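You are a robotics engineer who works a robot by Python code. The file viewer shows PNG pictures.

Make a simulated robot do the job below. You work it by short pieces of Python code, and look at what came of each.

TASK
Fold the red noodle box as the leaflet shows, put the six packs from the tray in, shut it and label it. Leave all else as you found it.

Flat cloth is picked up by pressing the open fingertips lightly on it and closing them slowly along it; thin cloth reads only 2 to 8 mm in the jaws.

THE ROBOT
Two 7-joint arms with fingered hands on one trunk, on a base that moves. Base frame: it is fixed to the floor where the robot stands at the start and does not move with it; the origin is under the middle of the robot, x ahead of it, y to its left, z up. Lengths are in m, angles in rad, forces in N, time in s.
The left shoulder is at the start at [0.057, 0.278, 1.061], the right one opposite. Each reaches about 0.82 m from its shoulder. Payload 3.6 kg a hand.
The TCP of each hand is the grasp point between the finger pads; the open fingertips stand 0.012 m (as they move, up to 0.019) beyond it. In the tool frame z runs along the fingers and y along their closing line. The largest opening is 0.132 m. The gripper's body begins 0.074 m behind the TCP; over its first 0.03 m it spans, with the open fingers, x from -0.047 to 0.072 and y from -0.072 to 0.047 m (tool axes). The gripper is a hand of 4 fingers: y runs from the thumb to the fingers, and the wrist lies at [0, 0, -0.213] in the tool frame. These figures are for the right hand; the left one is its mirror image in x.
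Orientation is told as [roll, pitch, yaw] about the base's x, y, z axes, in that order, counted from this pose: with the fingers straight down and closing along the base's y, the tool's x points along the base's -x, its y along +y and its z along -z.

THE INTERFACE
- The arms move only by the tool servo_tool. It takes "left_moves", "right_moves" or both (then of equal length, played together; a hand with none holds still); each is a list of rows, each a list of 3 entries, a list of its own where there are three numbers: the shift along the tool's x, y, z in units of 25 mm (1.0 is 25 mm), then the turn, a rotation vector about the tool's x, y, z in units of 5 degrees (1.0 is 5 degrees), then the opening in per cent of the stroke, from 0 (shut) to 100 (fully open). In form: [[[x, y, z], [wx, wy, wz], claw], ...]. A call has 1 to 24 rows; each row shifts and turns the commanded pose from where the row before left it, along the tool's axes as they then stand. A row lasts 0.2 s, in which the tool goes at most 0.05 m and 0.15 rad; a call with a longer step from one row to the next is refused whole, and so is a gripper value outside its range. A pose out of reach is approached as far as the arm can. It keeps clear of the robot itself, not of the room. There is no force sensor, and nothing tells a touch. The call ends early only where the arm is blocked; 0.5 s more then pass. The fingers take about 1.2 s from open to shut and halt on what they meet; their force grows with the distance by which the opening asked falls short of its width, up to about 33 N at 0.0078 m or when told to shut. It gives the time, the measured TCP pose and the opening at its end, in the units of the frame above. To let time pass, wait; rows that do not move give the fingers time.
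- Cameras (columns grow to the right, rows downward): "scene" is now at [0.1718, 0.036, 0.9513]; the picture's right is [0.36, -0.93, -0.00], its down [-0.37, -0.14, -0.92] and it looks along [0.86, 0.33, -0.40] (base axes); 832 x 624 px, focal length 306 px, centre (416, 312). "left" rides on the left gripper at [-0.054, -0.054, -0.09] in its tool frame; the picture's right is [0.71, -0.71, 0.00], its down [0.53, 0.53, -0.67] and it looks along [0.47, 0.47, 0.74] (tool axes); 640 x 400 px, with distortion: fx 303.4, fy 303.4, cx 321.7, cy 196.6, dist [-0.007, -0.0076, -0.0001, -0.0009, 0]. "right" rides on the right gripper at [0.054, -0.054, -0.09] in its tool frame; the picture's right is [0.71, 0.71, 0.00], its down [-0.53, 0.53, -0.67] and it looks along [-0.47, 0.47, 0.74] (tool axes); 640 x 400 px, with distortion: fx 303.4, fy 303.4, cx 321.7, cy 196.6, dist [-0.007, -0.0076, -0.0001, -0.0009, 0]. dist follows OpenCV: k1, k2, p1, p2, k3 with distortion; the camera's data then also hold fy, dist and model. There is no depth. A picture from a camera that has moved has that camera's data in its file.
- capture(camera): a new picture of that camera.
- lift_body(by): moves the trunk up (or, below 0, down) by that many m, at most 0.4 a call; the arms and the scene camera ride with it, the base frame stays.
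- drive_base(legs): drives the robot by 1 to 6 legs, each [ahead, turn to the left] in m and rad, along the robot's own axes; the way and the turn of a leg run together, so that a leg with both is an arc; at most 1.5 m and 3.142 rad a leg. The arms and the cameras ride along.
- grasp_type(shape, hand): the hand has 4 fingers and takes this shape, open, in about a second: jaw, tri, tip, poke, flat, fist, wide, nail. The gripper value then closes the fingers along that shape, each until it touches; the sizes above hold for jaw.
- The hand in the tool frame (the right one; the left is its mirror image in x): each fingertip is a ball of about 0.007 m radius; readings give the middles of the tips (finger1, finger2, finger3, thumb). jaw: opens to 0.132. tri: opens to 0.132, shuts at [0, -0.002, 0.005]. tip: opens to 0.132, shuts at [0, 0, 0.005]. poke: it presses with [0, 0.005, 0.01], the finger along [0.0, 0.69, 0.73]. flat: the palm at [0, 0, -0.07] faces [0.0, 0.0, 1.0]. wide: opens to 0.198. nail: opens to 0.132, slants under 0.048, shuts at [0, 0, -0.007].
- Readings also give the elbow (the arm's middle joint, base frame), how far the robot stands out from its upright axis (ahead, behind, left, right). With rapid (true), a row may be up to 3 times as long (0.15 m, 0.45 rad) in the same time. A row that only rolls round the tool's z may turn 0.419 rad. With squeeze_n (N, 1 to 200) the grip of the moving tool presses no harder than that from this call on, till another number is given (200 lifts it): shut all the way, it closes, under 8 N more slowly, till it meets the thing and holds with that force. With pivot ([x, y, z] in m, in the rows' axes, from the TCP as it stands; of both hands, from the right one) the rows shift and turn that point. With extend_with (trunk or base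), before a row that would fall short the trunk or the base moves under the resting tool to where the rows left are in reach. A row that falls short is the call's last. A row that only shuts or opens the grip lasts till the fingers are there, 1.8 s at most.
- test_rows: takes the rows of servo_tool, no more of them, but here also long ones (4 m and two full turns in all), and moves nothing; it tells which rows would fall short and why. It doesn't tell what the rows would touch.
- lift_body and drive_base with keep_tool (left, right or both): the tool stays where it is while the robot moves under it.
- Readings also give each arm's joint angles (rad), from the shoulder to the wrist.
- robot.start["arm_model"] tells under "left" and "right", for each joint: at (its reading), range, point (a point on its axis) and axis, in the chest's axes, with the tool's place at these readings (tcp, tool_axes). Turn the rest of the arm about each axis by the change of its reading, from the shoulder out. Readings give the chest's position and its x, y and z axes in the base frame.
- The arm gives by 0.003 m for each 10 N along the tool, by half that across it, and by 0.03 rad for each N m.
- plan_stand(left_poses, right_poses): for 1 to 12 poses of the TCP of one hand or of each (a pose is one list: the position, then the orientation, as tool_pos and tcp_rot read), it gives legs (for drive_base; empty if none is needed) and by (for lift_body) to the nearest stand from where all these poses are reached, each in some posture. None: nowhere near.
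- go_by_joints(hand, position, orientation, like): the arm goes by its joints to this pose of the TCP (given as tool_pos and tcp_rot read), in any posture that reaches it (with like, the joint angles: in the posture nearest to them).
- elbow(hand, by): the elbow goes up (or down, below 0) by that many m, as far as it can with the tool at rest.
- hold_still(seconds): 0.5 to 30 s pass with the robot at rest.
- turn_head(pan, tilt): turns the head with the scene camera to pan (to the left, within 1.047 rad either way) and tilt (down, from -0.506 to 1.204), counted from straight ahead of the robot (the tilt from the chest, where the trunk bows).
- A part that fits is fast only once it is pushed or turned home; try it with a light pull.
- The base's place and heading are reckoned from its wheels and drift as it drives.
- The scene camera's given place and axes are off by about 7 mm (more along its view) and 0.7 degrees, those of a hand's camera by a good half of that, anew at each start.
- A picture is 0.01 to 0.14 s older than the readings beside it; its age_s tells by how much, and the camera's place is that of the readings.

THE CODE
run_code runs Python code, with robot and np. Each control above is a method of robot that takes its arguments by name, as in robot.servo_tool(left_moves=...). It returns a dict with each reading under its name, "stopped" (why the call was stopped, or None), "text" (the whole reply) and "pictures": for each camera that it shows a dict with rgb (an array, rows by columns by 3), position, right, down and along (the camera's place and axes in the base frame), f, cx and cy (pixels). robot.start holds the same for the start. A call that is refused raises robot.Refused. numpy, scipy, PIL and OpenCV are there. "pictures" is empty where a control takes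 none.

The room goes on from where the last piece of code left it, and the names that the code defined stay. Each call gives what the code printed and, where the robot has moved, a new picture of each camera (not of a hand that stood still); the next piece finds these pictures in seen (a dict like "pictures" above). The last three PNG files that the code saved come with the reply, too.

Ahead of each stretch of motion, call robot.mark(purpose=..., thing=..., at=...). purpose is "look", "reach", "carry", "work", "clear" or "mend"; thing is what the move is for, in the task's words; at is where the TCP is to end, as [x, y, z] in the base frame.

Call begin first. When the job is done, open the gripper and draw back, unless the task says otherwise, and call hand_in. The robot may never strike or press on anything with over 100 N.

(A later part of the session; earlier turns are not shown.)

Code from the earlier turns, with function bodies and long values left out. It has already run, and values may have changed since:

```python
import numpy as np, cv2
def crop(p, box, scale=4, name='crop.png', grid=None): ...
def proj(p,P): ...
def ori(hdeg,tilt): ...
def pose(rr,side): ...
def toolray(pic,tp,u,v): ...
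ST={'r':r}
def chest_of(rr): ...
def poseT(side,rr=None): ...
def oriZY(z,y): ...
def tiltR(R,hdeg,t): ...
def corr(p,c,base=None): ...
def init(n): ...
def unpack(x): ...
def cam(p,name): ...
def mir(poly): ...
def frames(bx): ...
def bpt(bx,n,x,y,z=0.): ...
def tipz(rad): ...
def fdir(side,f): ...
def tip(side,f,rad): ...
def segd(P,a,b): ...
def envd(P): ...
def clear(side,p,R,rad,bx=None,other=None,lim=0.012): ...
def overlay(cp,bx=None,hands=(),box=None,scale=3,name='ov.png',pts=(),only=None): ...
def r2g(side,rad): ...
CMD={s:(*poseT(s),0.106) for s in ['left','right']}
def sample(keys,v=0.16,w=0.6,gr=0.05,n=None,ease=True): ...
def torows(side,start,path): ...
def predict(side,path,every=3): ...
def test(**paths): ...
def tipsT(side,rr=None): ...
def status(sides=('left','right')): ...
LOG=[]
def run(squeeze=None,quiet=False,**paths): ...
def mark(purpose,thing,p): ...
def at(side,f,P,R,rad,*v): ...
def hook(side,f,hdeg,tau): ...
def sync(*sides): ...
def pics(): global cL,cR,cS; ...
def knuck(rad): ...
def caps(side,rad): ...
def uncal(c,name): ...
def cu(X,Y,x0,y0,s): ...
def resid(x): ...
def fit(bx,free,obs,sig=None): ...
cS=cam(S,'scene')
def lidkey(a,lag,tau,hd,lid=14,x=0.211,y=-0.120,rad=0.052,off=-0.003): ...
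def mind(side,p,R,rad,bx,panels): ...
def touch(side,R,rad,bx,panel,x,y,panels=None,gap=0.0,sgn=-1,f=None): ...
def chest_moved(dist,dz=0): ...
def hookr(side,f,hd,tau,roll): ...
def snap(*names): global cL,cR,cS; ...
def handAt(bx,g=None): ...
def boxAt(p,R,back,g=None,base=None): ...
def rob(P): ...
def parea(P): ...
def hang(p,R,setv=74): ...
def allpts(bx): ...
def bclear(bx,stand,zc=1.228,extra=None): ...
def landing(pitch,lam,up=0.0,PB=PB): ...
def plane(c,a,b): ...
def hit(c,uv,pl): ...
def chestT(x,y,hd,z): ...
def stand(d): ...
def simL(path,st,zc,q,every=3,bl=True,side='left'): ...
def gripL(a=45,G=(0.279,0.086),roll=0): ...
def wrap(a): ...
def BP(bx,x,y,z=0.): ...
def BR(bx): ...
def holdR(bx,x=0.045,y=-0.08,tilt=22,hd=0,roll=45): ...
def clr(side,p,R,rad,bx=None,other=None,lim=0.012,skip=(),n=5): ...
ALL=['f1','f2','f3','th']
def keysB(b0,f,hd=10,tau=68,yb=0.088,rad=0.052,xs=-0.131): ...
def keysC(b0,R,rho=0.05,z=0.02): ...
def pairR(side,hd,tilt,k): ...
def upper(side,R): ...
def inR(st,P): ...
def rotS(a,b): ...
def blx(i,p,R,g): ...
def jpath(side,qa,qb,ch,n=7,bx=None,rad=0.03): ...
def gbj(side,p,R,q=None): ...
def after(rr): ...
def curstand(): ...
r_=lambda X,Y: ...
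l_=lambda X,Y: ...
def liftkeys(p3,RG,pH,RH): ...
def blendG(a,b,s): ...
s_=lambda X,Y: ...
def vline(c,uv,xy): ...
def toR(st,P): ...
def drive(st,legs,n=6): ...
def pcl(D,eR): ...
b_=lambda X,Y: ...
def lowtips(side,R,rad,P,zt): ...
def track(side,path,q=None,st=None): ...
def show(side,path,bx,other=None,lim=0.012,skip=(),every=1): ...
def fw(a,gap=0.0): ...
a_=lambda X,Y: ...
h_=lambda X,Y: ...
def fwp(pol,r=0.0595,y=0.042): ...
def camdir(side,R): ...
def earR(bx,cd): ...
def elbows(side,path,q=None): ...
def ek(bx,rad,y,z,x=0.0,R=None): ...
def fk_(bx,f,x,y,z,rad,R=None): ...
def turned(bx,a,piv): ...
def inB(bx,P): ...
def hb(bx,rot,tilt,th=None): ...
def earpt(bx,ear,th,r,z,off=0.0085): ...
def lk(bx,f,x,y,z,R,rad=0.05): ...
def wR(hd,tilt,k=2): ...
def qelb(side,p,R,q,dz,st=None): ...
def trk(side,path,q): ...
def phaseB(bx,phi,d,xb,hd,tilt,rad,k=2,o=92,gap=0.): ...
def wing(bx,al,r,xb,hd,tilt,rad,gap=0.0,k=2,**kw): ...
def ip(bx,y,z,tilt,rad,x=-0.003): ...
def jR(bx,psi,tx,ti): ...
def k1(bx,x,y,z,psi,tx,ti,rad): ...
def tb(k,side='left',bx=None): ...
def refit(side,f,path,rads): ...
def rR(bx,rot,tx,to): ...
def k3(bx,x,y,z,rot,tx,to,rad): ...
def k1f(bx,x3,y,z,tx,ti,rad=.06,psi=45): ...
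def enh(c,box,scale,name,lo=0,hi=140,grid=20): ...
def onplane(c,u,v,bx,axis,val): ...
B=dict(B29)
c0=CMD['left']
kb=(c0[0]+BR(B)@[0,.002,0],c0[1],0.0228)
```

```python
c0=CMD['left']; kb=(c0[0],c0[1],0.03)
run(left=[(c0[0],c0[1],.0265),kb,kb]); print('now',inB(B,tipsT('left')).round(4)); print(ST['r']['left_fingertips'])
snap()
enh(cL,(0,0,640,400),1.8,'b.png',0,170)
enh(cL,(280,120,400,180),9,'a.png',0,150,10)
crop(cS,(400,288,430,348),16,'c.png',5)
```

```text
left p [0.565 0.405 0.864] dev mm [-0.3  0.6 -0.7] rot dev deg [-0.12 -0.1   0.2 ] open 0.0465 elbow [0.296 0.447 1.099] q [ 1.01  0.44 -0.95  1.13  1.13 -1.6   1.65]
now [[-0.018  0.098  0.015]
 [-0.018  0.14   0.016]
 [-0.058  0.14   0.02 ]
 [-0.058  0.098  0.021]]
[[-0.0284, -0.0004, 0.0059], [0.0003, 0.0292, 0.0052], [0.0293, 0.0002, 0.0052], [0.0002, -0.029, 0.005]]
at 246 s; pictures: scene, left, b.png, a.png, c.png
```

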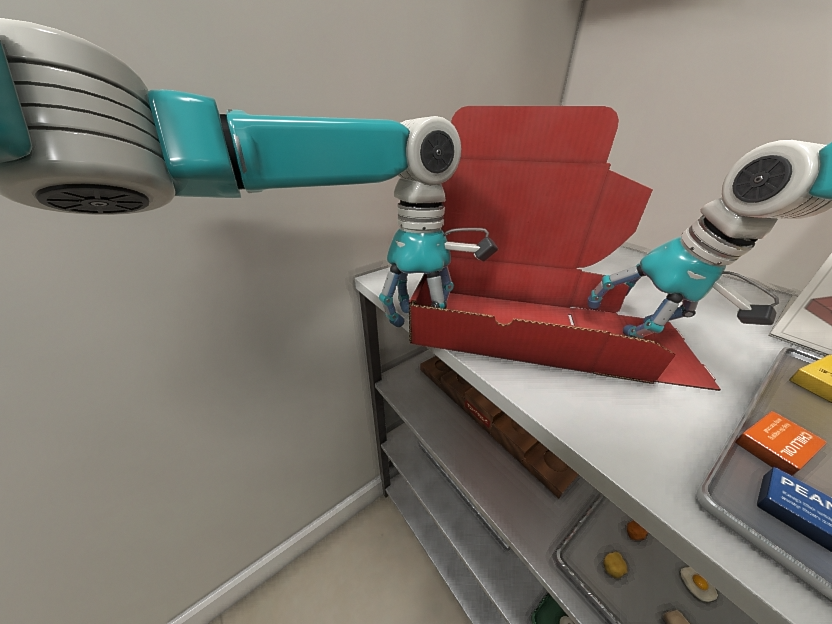

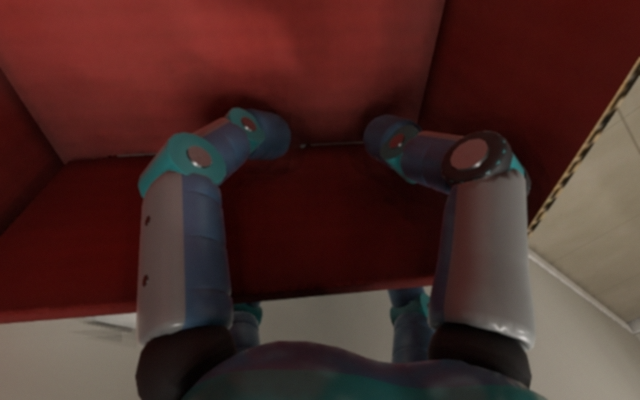

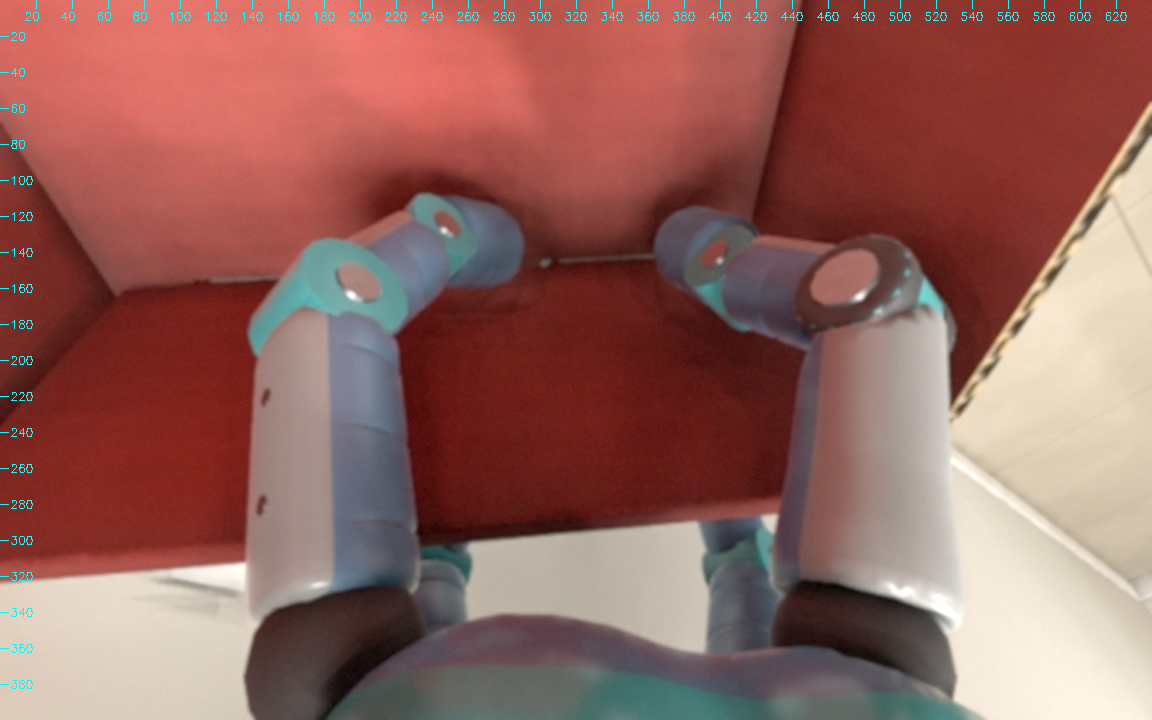

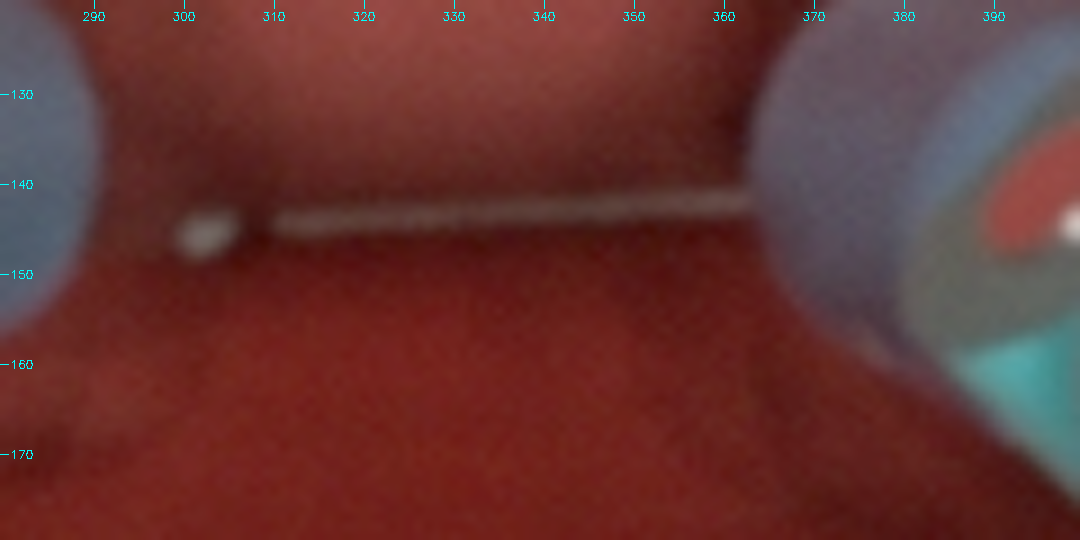

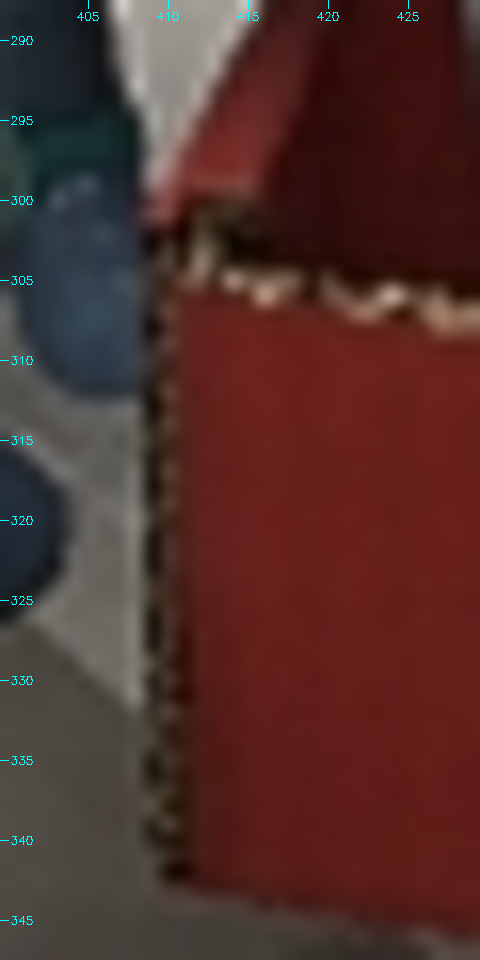

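```python
allk=set(); [allk.update(r.keys()) for r in LOG]; print(allk)
B=dict(B,oL=90,sL=78,iL=101,front=85,back=85)
c0=CMD['left']; R0=jR(B,0,4,0)
def kl(bx,x,y,z,R,rad,*v): return at('left',ALL,BP(bx,x,y,z),R,rad,*v)
kk=[c0,kl(B,-.03,.118,.06,jR(B,0,-2,0),.03),kl(B,-.018,.118,.088,R0,.026),kl(B,0,.118,.090,R0,.009),kl(B,0,.118,.080,R0,.009,.03),kl(B,0,.118,.064,R0,.009,.025)]
pl=sample(kk,v=0.1,gr=0.04); print([(round(float(inB(B,p)[0][2]),3),round(float(g),3)) for p,_,g in pl]); show('left',pl,B,None,lim=0.004,skip=('table',)); track('left',pl)
```

```text
{'pictures', 'stands out', 'right_tcp_rot', 'left_tcp_rot', 'chest position', 'left_tool_pos', 'robot x, y, heading', 'left_shape', 'right_joint angles', 'trunk travel left (down, up)', 'right_opening', 'left_fingertips', 'stopped', 'chest axes', 'right_shape', "right joints allow a turn about the tool's z of", 'head pan, tilt', "left joints allow a turn about the tool's z of", 'left_elbow', 'clock', 'right_fingertips', 'right_elbow', 'left_joint angles', 'right_tool_pos', 'left_opening', 'text'}
[(0.034, 0.03), (0.051, 0.03), (0.071, 0.029), (0.091, 0.027), (0.094, 0.02), (0.095, 0.012), (0.093, 0.009), (0.086, 0.009), (0.08, 0.009), (0.075, 0.009), (0.071, 0.009), (0.069, 0.009)]
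  0 [0.566 0.405 0.875] thp/front:3
  7 [0.595 0.427 0.927] tht/iL:1 tht/sL:1 f3t/oL:4
  8 [0.595 0.427 0.921] tht/iL:-4 tht/sL:-4 f3t/oL:-1
  9 [0.595 0.427 0.916] tht/iL:-9 tht/sL:-9 f3t/oL:-4
  10 [0.595 0.427 0.912] f1t/iL:-8 f1t/sL:-7 f3t/oL:-4 tht/efL:1 f1t/ebL:2
  11 [0.595 0.427 0.91 ] f1t/iL:-9 f1t/sL:-6 f3t/oL:-4 tht/efL:-1 f1t/ebL:-0
left rows 12 elbow y 0.450..0.469 z min 1.11 margin 0.36 (joint 6 row 3) err 0.0002 q end [ 1.07  0.47 -0.94  1.21  1.05 -1.57  1.69] max dq 0.07
at 246 s; pictures: none, as the robot has not moved
```

```python
pl=refit('left',ALL,pl,[.03,.03,.03,.03,.022,.013,.009])
mark('work','press the top of the left wall of the box down so that the tabs seat',pl[-1][0])
run(left=pl,squeeze=200); print('now',inB(B,tipsT('left')).round(4)); print(ST['r']['left_fingertips'])
snap()
enh(cL,(0,0,640,400),1.8,'b.png',0,170)
crop(cS,(400,288,430,348),16,'c.png',5)
```

```text
left p [0.598 0.427 0.921] dev mm [ 2.9 -0.2 11.5] rot dev deg [ 0.04 -0.97  0.12] open 0.0093 elbow [0.301 0.463 1.13 ] q [ 1.09  0.5  -0.94  1.24  1.07 -1.58  1.7 ]
now [[ 0.006  0.112  0.078]
 [ 0.006  0.119  0.078]
 [-0.006  0.124  0.075]
 [-0.005  0.109  0.076]]
[[-0.006, -0.0004, 0.0029], [-0.0003, 0.0047, 0.0028], [0.0113, -0.0005, 0.0047], [0.0003, -0.0097, 0.0041]]
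at 249 s; pictures: scene, left, b.png, c.png
```

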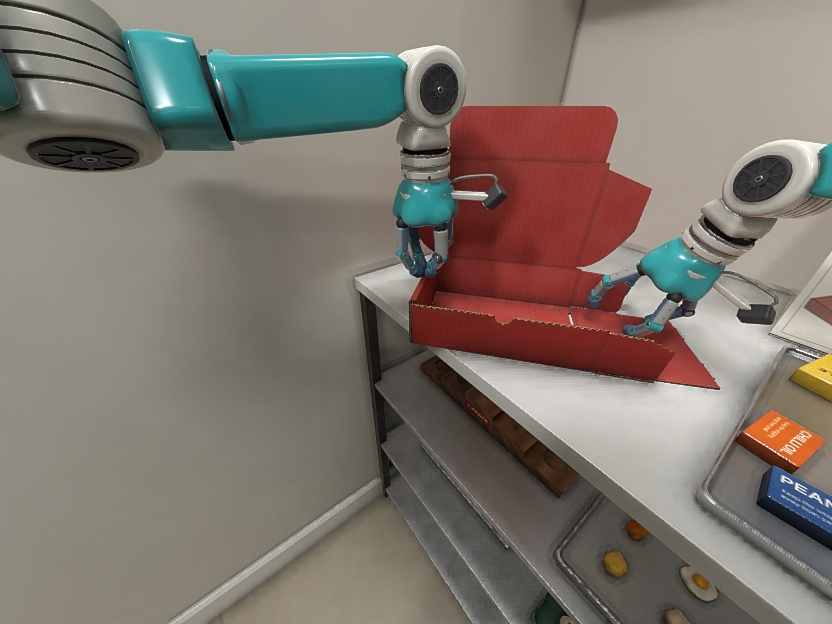

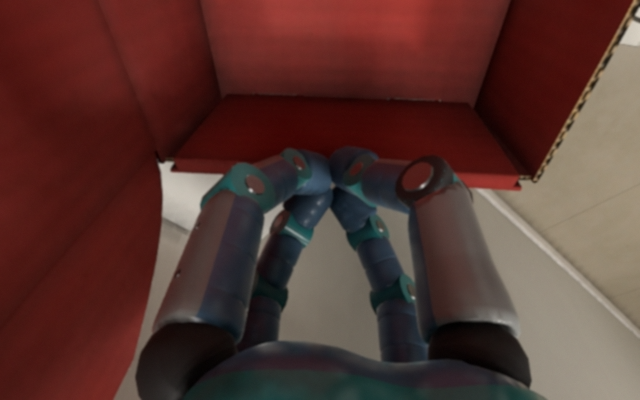

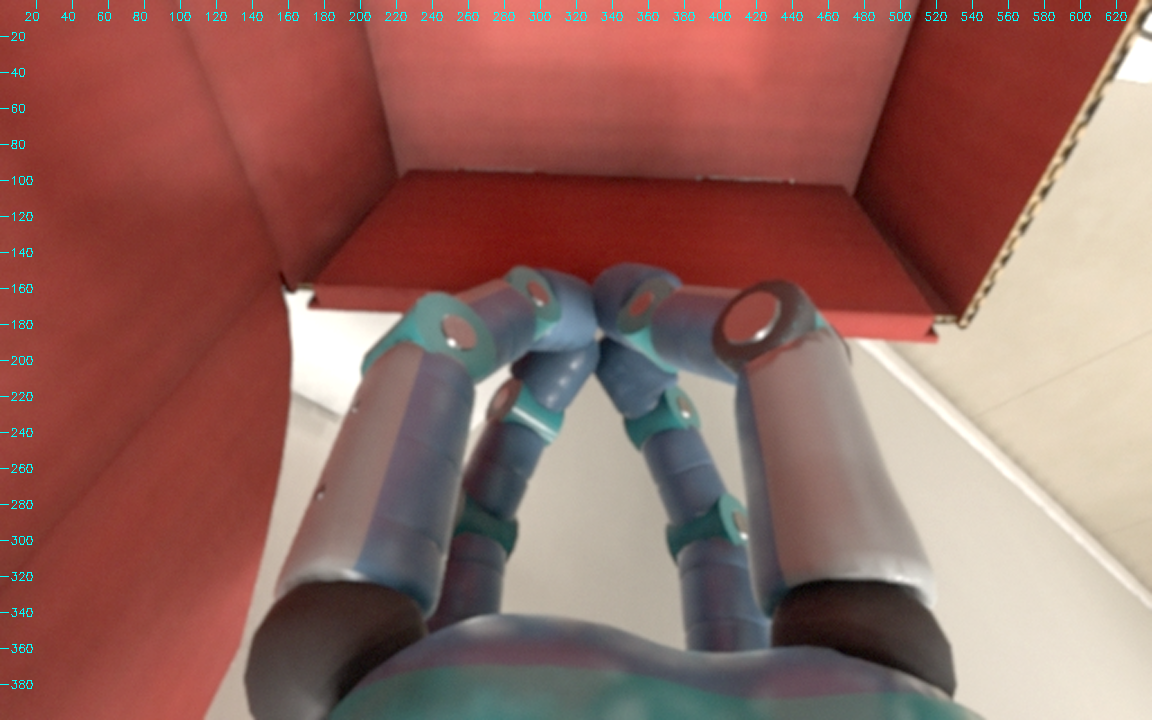

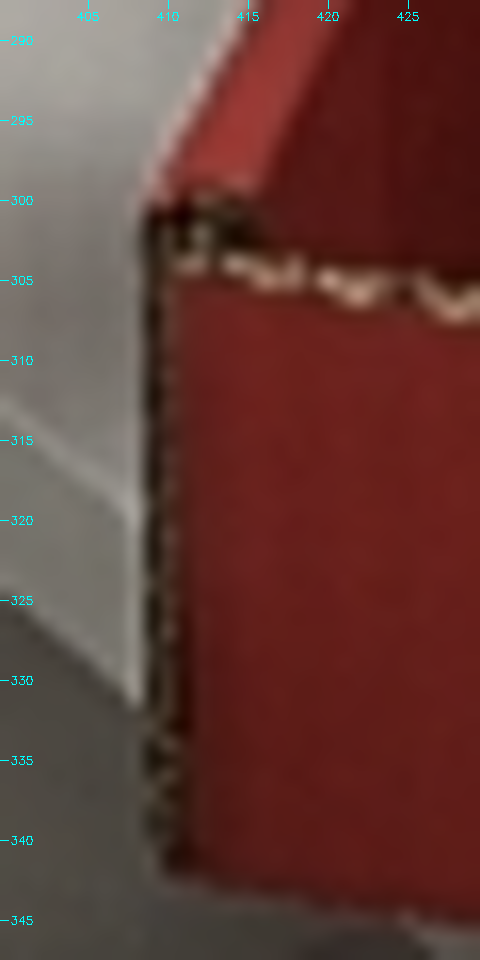

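```python
enh(cL,(375,85,485,115),11,'a.png',0,170,10)
enh(cL,(210,80,320,110),11,'b.png',0,170,10)
enh(cL,(480,150,560,200),12,'c.png',0,220,10)
print('cam',inB(B,cL['position']).round(4))
for nm,uv,z in [('foot corner b',(227,95),.002),('foot corner f',(468,103),.002),('slot f1',(387,99),0.0012),('slot f2',(441,101),0.0012),('outer top f',(521,189),.069),('outer top b',(171,171),.069),('inner top f',(517,176),.069),('inner top b',(176,159),.069),('front top',(535,182),.068),('back top',(161,161),.068)]:
    print(nm,onplane(cL,*uv,B,2,z).round(4))
```

```text
cam [[-0.004  0.036  0.176]]
foot corner b [0.069 0.112 0.002]
foot corner f [-0.074  0.111  0.002]
slot f1 [-0.028  0.111  0.001]
slot f2 [-0.059  0.111  0.001]
outer top f [-0.082  0.12   0.069]
outer top b [0.075 0.121 0.069]
inner top f [-0.077  0.113  0.069]
inner top b [0.07  0.114 0.069]
front top [-0.086  0.116  0.068]
back top [0.079 0.116 0.068]
at 249 s; pictures: a.png, b.png, c.png
```

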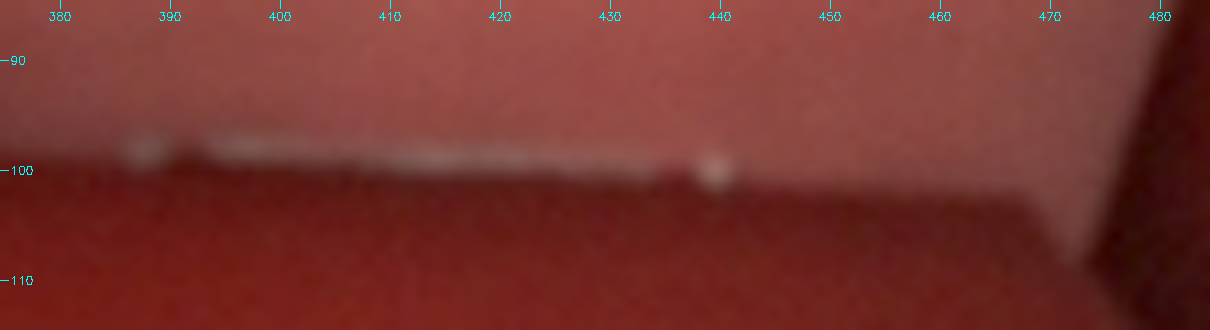

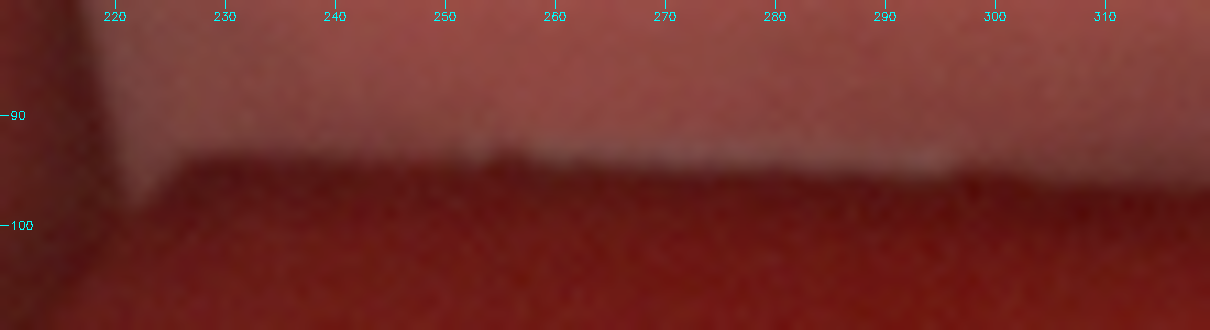

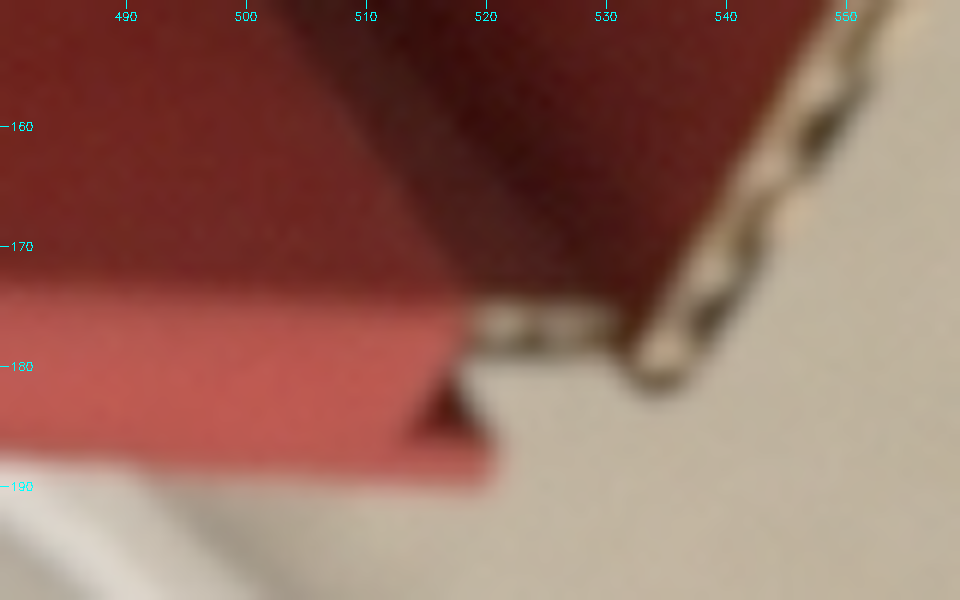

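```python
ims=[robot.capture(camera='right')['pictures']['right']['rgb'].astype(float) for i in range(4)]
c2=dict(cR,rgb=np.mean(ims,0).astype(np.uint8))
enh(c2,(540,225,640,285),12,'a.png',0,170,10)
print(proj(cR,np.array([BP(B,x,.110,.0015) for x in (-.052,-.028,.028,.052)])).round(1), inB(B,cR['position']).round(3))
ims=[robot.capture(camera='scene')['pictures']['scene']['rgb'].astype(float) for i in range(4)]
c3=dict(cS,rgb=np.mean(ims,0).astype(np.uint8)); enh(c3,(405,270,455,320),18,'b.png',0,170,10)
```

```text
[[668.7 241.8]
 [631.7 247.7]
 [557.4 259. ]
 [530.3 263. ]] [[-0.025 -0.263  0.079]]
at 249 s; pictures: a.png, b.png
```

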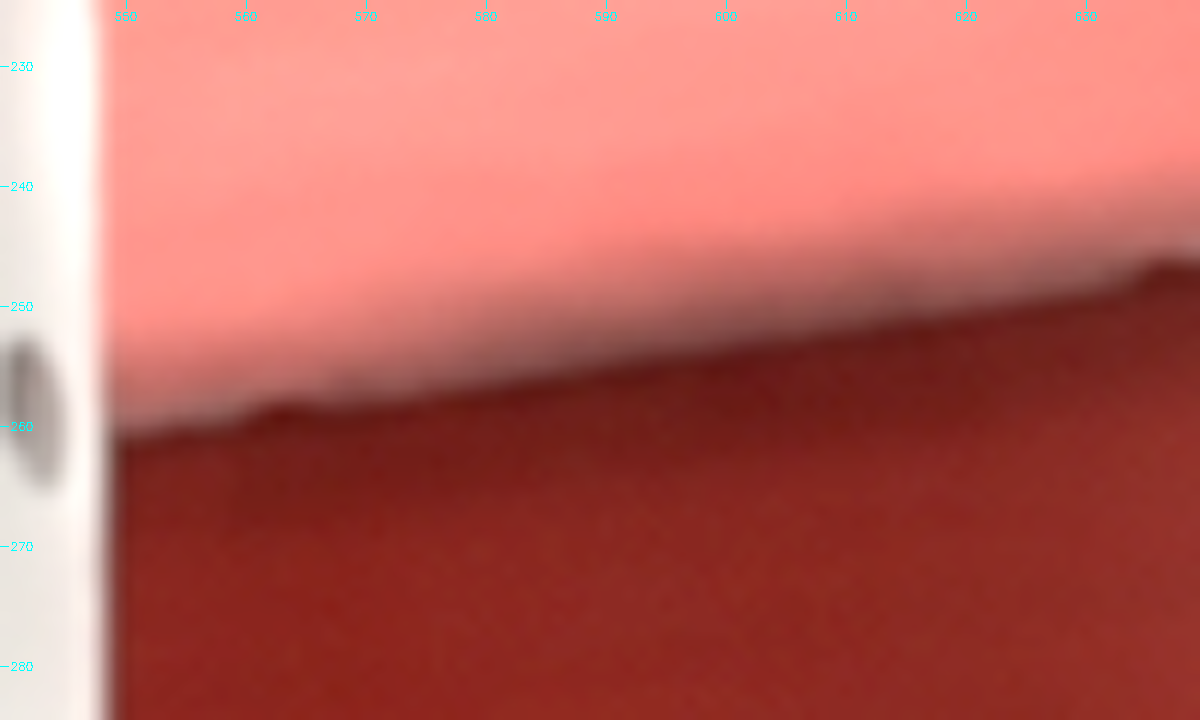

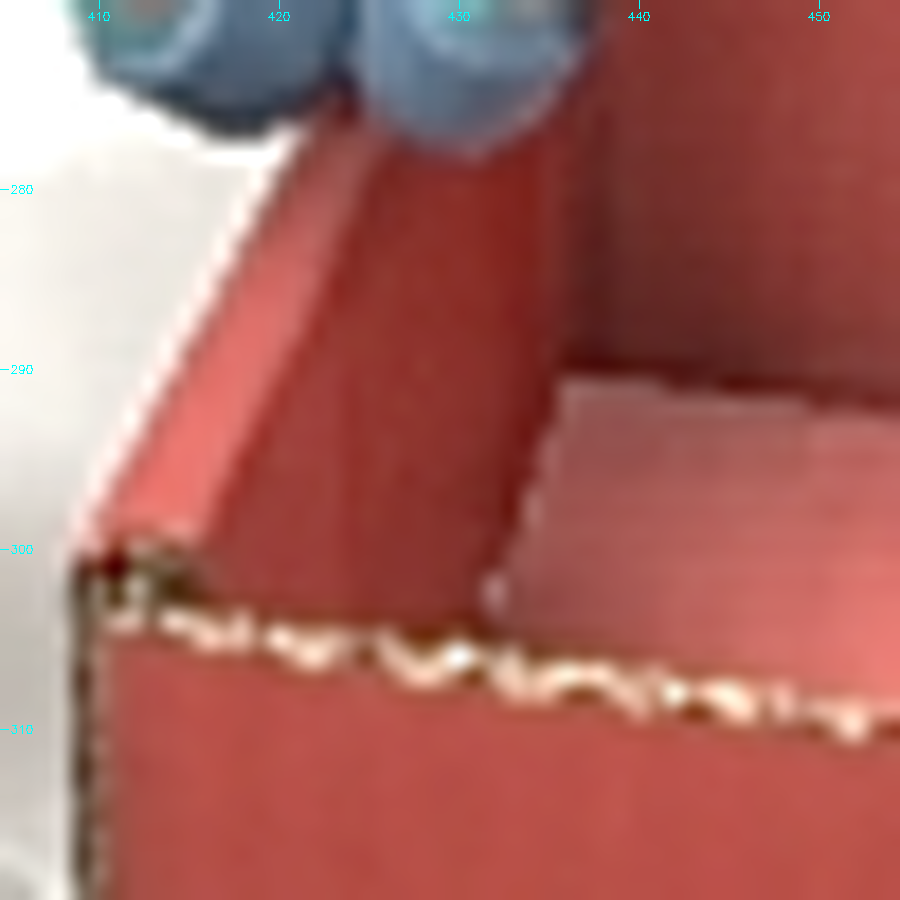

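```python
B=dict(B,sL=82,iL=97,front=86.5,back=86.5)
print('R tips',inB(B,tipsT('right')).round(3),tb(CMD['right'],'right'))
def hR(bx,rot,tilt,hd=None):
    "right hand, fingers down, finger 3 toward box heading rot; tool z leans by tilt toward box heading hd"
    return tiltR(ori(bx['yaw']+90+rot,0),bx['yaw']+(rot if hd is None else hd),tilt)
def earpt(bx,ear,th,r,z,off=0.0085):
    sx=1 if ear[1]=='b' else -1; sy=1 if ear[2]=='L' else -1; t=np.radians(th)
    return BP(bx,sx*(0.0775+z*0.06-r*np.sin(t)+off*np.cos(t)),sy*(0.1158+r*np.cos(t)+off*np.sin(t)),z)
c0=CMD['right']; oth=('left',*poseT('left'),.009)
kin=[c0,(c0[0]+[0,0,.026]+BR(B)@[0.002,-.004,0],c0[1],.052),at('right','f3',BP(B,.099,-.188,.038),hR(B,-2,16,15),.052),at('right','f3',BP(B,.095,-.168,.037),hR(B,-4,13),.052)]
spec=[(0,.052,.037,-4,13,None),(30,.052,.036,-5,13,None),(60,.050,.034,-8,11,None),(90,.047,.031,-13,10,None),(120,.048,.031,-18,10,None),(145,.050,.034,-20,12,-5),(165,.052,.036,-20,14,0)]
kE=[at('right','f3',earpt(B,'ebR',th,r,z),hR(B,rot,tl,hd),0.052) for th,r,z,rot,tl,hd in spec]
pin=sample(kin,v=0.07); pin=refit('right','f3',pin,[.05,.054,.052]) ; show('right',pin,B,oth,lim=0.006,skip=('table',))
for k,s in zip(kE,spec): print(s[0],tb(k,'right'),clr('right',*k,dict(B,ebR=s[0]),oth,lim=0.012,skip=('table',)))
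q=track('right',pin); track('right',sample([kin[-1]]+kE,v=0.06),q)
```

```text
R tips [[ 0.021 -0.187  0.009]
 [ 0.051 -0.141  0.028]
 [ 0.099 -0.191  0.029]
 [ 0.052 -0.22   0.01 ]] [[-0.0, -0.185, -0.013], [0.047, -0.14, 0.013], [0.096, -0.191, 0.013], [0.048, -0.236, -0.013]]
  0 [0.824 0.215 0.855] f1t/oR:-9 f1t/sR:-8 tht/iR:-7
  1 [0.824 0.212 0.867] f1t/sR:-3 tht/iR:-2 f1t/oR:-2
  2 [0.826 0.214 0.872] f1t/sR:3 f1t/oR:3 f1t/iR:3
  3 [0.823 0.216 0.871] f1t/oR:1 f1t/sR:1 f1t/iR:3
  4 [0.818 0.221 0.87 ] f1t/oR:1 f1t/sR:3
  5 [0.81  0.228 0.871] f1t/oR:3
  6 [0.804 0.233 0.871] f1t/oR:4
0 [[-0.013, -0.161, 0.014], [0.041, -0.112, 0.025], [0.088, -0.168, 0.037], [0.034, -0.216, 0.025]] f3t/ebR:-0 f1t/oR:4 f3p/dR:11
30 [[-0.04, -0.156, 0.013], [0.015, -0.109, 0.024], [0.061, -0.165, 0.036], [0.006, -0.212, 0.024]] f3t/ebR:-1 f1t/oR:3 f1p/efR:11
60 [[-0.061, -0.134, 0.014], [-0.003, -0.09, 0.024], [0.04, -0.148, 0.034], [-0.017, -0.193, 0.024]] f1p/efR:-8 f3t/ebR:-1 f1t/oR:4 f1p/front:5 f1t/base:11
90 [[-0.067, -0.101, 0.013], [-0.006, -0.062, 0.022], [0.032, -0.124, 0.031], [-0.029, -0.163, 0.022]] f1p/front:-8 f3t/ebR:-1 f1t/base:3 f1t/efR:7 f1t/oR:12
120 [[-0.064, -0.068, 0.013], [0.001, -0.034, 0.022], [0.034, -0.099, 0.031], [-0.031, -0.133, 0.022]] f1p/front:-8 f3t/ebR:-2 f1t/base:3
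145 [[-0.052, -0.044, 0.013], [0.014, -0.013, 0.026], [0.044, -0.08, 0.034], [-0.021, -0.111, 0.021]] f3t/ebR:-2 f1p/front:1 f1t/base:3
165 [[-0.037, -0.032, 0.012], [0.028, -0.001, 0.028], [0.058, -0.068, 0.036], [-0.007, -0.099, 0.02]] f3t/ebR:-3 f1t/base:2 f3t/back:10 wristb-cam/other:25
right rows 7 elbow y -0.096..-0.033 z min 1.18 margin 0.68 (joint 2 row 6) err 0.0002 q end [ 1.47  0.28 -1.87  0.74 -1.35  0.92  2.31] max dq 0.12
right rows 15 elbow y -0.051..0.014 z min 1.20 margin 0.13 (joint 7 row 12) err 0.0002 q end [ 1.53  0.08 -1.9   0.75 -1.38  0.92  2.83] max dq 0.10
at 249 s; pictures: none, as the robot has not moved
```

```python
kin=[c0,(c0[0]+[0,0,.028]+BR(B)@[0.003,-.004,0],c0[1],.052),at('right','f3',BP(B,.100,-.188,.039),hR(B,0,15,15),.052),at('right','f3',BP(B,.095,-.168,.037),hR(B,2,13),.052)]
spec=[(0,.052,.036,4,12,None),(30,.052,.031,16,9,None),(60,.050,.027,30,6,45),(90,.047,.027,40,7,70),(120,.048,.031,44,10,60),(145,.050,.035,45,12,45),(165,.052,.037,45,13,30)]
kE=[at('right','f3',earpt(B,'ebR',th,r,z),hR(B,rot,tl,hd),0.052) for th,r,z,rot,tl,hd in spec]
pin=sample(kin,v=0.07); pin=refit('right','f3',pin,[.05,.055,.055,.052]) ; show('right',pin,B,oth,lim=0.003,skip=('table',))
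for k,s in zip(kE,spec): print(s[0],tb(k,'right'),clr('right',*k,dict(B,ebR=s[0]),oth,lim=0.012,skip=('table',)))
q=track('right',pin); q=track('right',sample([kin[-1]]+kE,v=0.06),q)
Bq=dict(B,ebR=83)
specF=[(0,.052,.020,84,11,180),(30,.052,.020,87,8,170),(60,.051,.022,81,6,130),(90,.049,.026,68,8,100),(120,.049,.031,57,10,115),(145,.050,.035,49,12,135),(165,.052,.037,45,13,150)]
kF=[at('right','f2',earpt(B,'efR',th,r,z),hR(B,rot,tl,hd+180 if th<45 else hd),0.052) for th,r,z,rot,tl,hd in specF]
for k,s in zip(kF,specF): print(s[0],tb(k,'right'),clr('right',*k,dict(Bq,efR=s[0]),oth,lim=0.012,skip=('table',)))
track('right',sample([kE[-1]]+kF,v=0.06),q)
```

```text
0 [0.824 0.215 0.855] f1t/oR:-9 f1t/sR:-9 tht/iR:-8
  1 [0.823 0.212 0.867] f1t/oR:-2 f1t/sR:-2 tht/iR:-2
0 [[-0.013, -0.175, 0.014], [0.034, -0.119, 0.025], [0.088, -0.168, 0.036], [0.041, -0.223, 0.025]] f3t/ebR:-0 f1t/oR:5 f1t/sR:9
30 [[-0.038, -0.193, 0.015], [-0.003, -0.129, 0.023], [0.061, -0.165, 0.031], [0.026, -0.229, 0.023]] f3t/ebR:-1 f1t/sR:5 f1t/iR:5 f1t/oR:6
60 [[-0.05, -0.2, 0.016], [-0.031, -0.129, 0.023], [0.04, -0.148, 0.027], [0.021, -0.219, 0.02]] f3t/ebR:-1 f1t/iR:7 f1t/sR:8 f1t/oR:11
90 [[-0.047, -0.191, 0.016], [-0.041, -0.118, 0.025], [0.032, -0.124, 0.027], [0.026, -0.197, 0.018]] f3t/ebR:-4 f1t/sR:6 f1t/iR:6 f1t/oR:6
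120 [[-0.041, -0.17, 0.014], [-0.04, -0.097, 0.025], [0.034, -0.099, 0.031], [0.033, -0.172, 0.02]] f3t/ebR:-5 f1t/oR:4 f1t/sR:12
145 [[-0.028, -0.152, 0.013], [-0.029, -0.079, 0.024], [0.044, -0.08, 0.035], [0.045, -0.152, 0.024]] f3t/ebR:-4 f1t/oR:3
165 [[-0.013, -0.14, 0.014], [-0.014, -0.067, 0.023], [0.058, -0.068, 0.037], [0.059, -0.141, 0.029]] f3t/ebR:-3 f1t/oR:5 f3t/back:10
right rows 7 elbow y -0.096..-0.041 z min 1.18 margin 0.71 (joint 2 row 6) err 0.0001 q end [ 1.46  0.31 -1.85  0.76 -1.35  0.91  2.19] max dq 0.07
right rows 13 elbow y -0.072..-0.031 z min 1.20 margin 0.67 (joint 2 row 12) err 0.0002 q end [ 1.45  0.27 -1.77  0.83 -1.37  0.9   1.52] max dq 0.15
0 [[-0.042, -0.225, 0.029], [-0.087, -0.168, 0.02], [-0.031, -0.122, 0.031], [0.014, -0.179, 0.04]] f2t/efR:-0
30 [[-0.011, -0.22, 0.028], [-0.06, -0.165, 0.02], [-0.006, -0.116, 0.026], [0.043, -0.17, 0.034]] f2t/efR:-0 f3t/ebR:6 f2t/oR:10
60 [[0.004, -0.208, 0.014], [-0.039, -0.149, 0.022], [0.021, -0.105, 0.021], [0.064, -0.165, 0.014]] f2t/efR:-1 tht/oR:4 f1t/iR:4 f3t/ebR:7 f1t/sR:11
90 [[-0.001, -0.191, 0.016], [-0.03, -0.124, 0.026], [0.038, -0.096, 0.028], [0.066, -0.163, 0.018]] f2t/efR:-2 f1t/sR:6 f1t/iR:6 f1t/oR:7
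120 [[-0.018, -0.17, 0.019], [-0.033, -0.099, 0.031], [0.039, -0.083, 0.028], [0.054, -0.154, 0.016]] f2t/efR:-5 tht/oR:6
145 [[-0.04, -0.152, 0.023], [-0.044, -0.08, 0.035], [0.029, -0.074, 0.025], [0.033, -0.146, 0.013]] f2t/efR:-4 tht/oR:3 wristb/dR:10
165 [[-0.059, -0.141, 0.029], [-0.058, -0.068, 0.037], [0.014, -0.067, 0.023], [0.013, -0.14, 0.014]] f2t/efR:-3 tht/oR:5 tht/ebR:6 f2t/front:10 wristb/tuck:12
right rows 21 elbow y -0.092..0.026 z min 1.16 margin 0.16 (joint 4 row 12) err 0.0100 q end [ 1.39  0.04 -1.59  0.28 -1.2   1.39  1.14] max dq 0.58
at 249 s; pictures: none, as the robot has not moved
```

```python
kLh=(CMD['left'][0]-[0,0,.003],CMD['left'][1],CMD['left'][2])
mark('reach','the right back ear of the box',kin[-1][0])
run(right=pin,left=sample([CMD['left'],kLh],n=3),quiet=True)
pe=sample([CMD['right']]+kE[:5],v=0.06)
mark('work','fold the right back ear of the box in',pe[-1][0])
run(right=pe); status(['left'])
snap()
overlay(cS,dict(B,ebR=120),[],(380,200,760,410),3.3,'a.png')
overlay(cR,dict(B,ebR=120),[],None,1.8,'b.png',only=['ebR','efR','oR','iR'])
```

```text
right p [0.749 0.225 0.866] dev mm [-0.4 -1.6 -2.5] rot dev deg [-0.   -0.15 -0.12] open 0.0901 elbow [ 0.68  -0.064  1.201] q [ 1.43  0.4  -1.74  0.96 -1.31  0.95  1.48]
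left p [0.599 0.427 0.921] dev mm [ 4.6 -0.2 13.7] rot dev deg [ 0.12 -0.74  0.  ] open 0.0099 elbow [0.298 0.466 1.127] q [ 1.09  0.5  -0.94  1.24  1.07 -1.58  1.7 ]
at 254 s; pictures: scene, right, a.png, b.png
```

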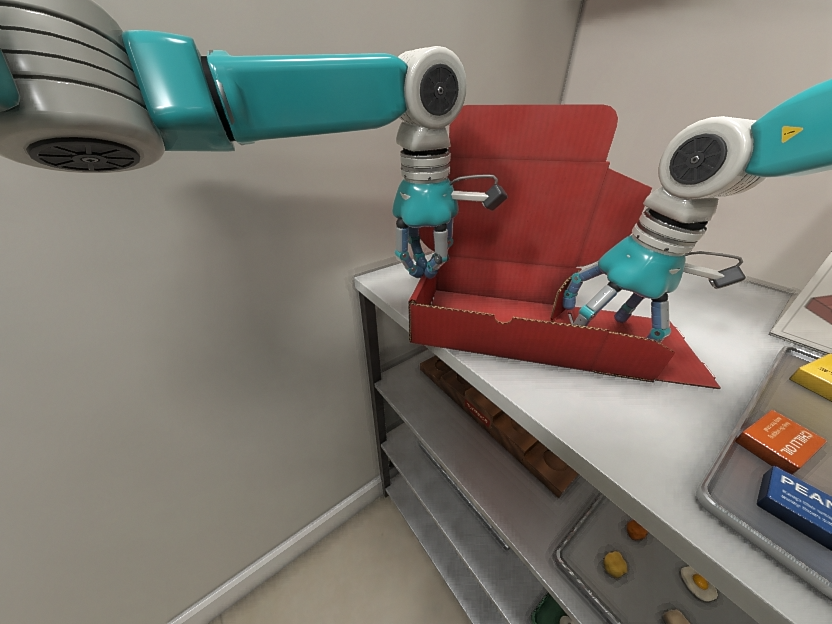

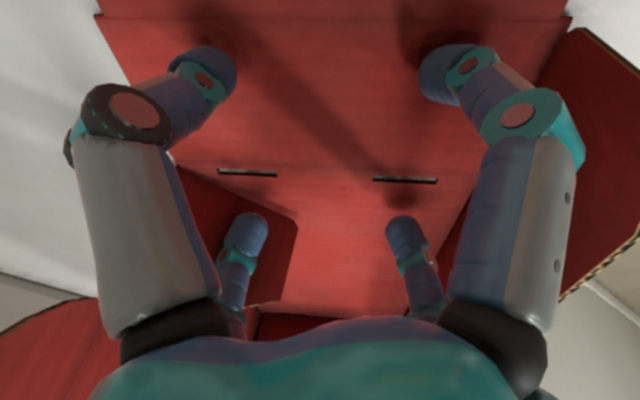

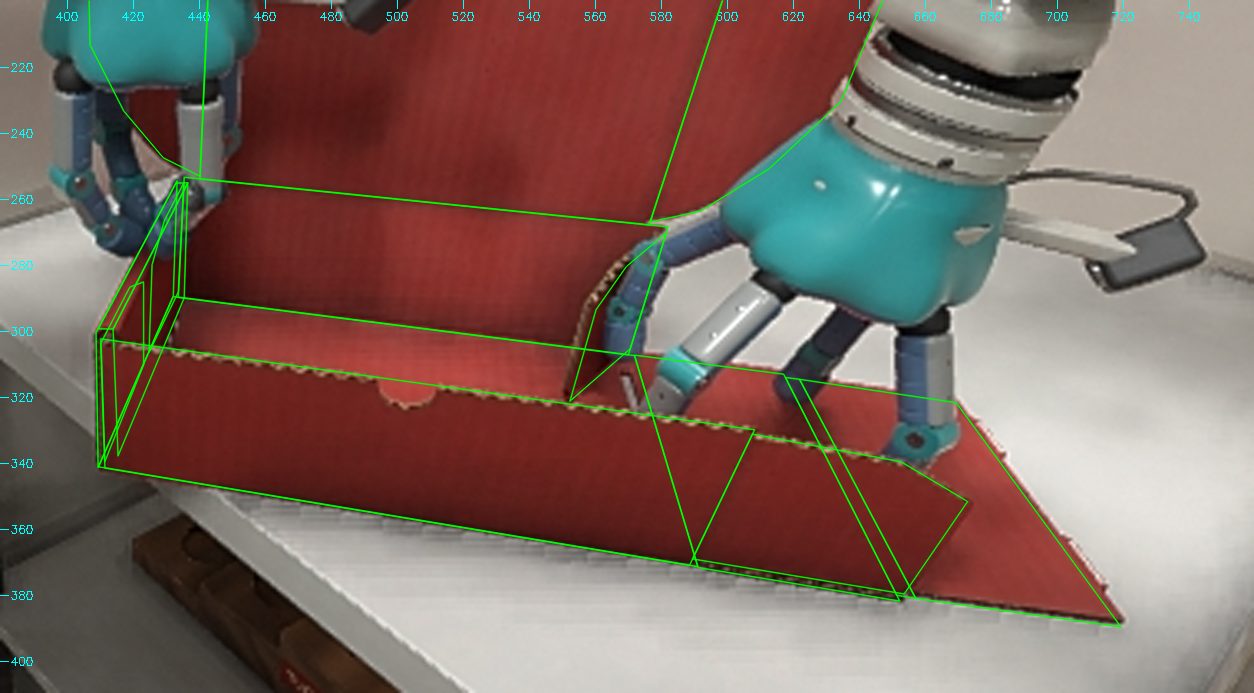

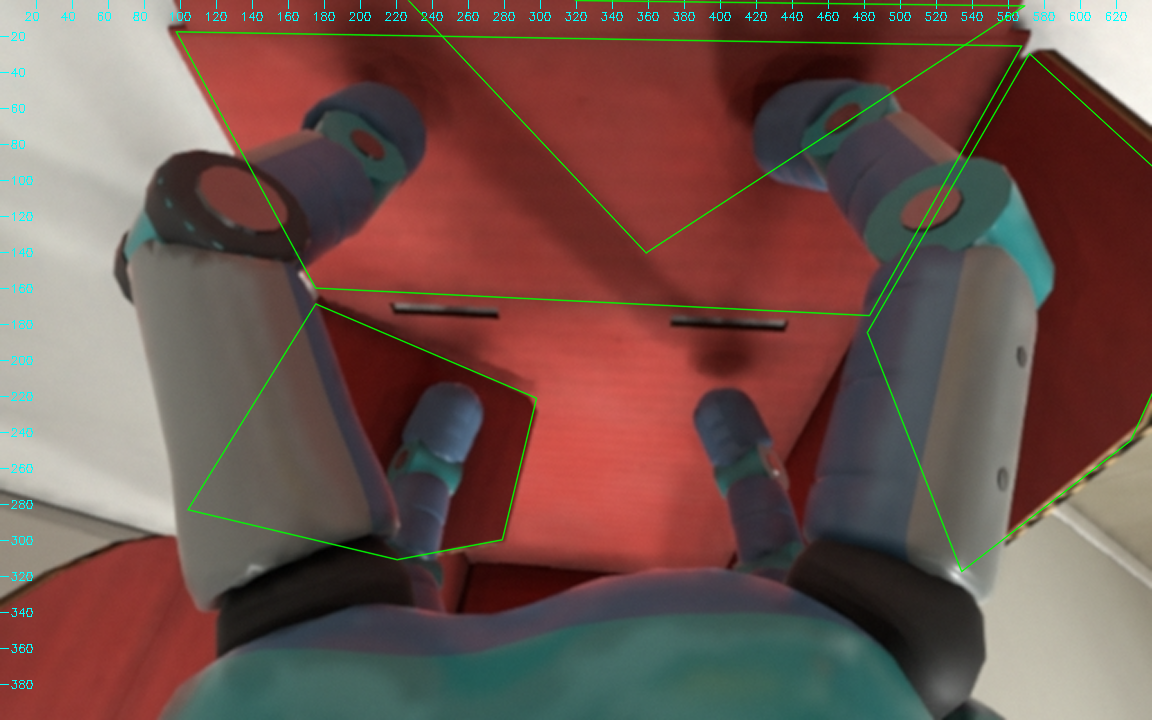

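```python
pe=sample([CMD['right'],kE[5]],v=0.04)
mark('work','fold the right back ear of the box in',pe[-1][0])
run(right=pe); status(['left'])
snap()
overlay(cS,dict(B,ebR=145),[],(380,200,760,410),3.3,'a.png')
overlay(cR,dict(B,ebR=145),[],None,1.8,'b.png',only=['ebR','efR','oR'])
```

```text
right p [0.747 0.246 0.871] dev mm [ 0.9 -2.3  0.6] rot dev deg [ 0.28 -0.32 -0.07] open 0.0909 elbow [ 0.67  -0.052  1.203] q [ 1.44  0.36 -1.75  0.94 -1.36  0.9   1.52]
left p [0.599 0.427 0.921] dev mm [ 4.6 -0.2 13.7] rot dev deg [ 0.12 -0.74  0.  ] open 0.0099 elbow [0.298 0.466 1.127] q [ 1.09  0.5  -0.94  1.24  1.07 -1.58  1.7 ]
at 255 s; pictures: scene, right, a.png, b.png
```

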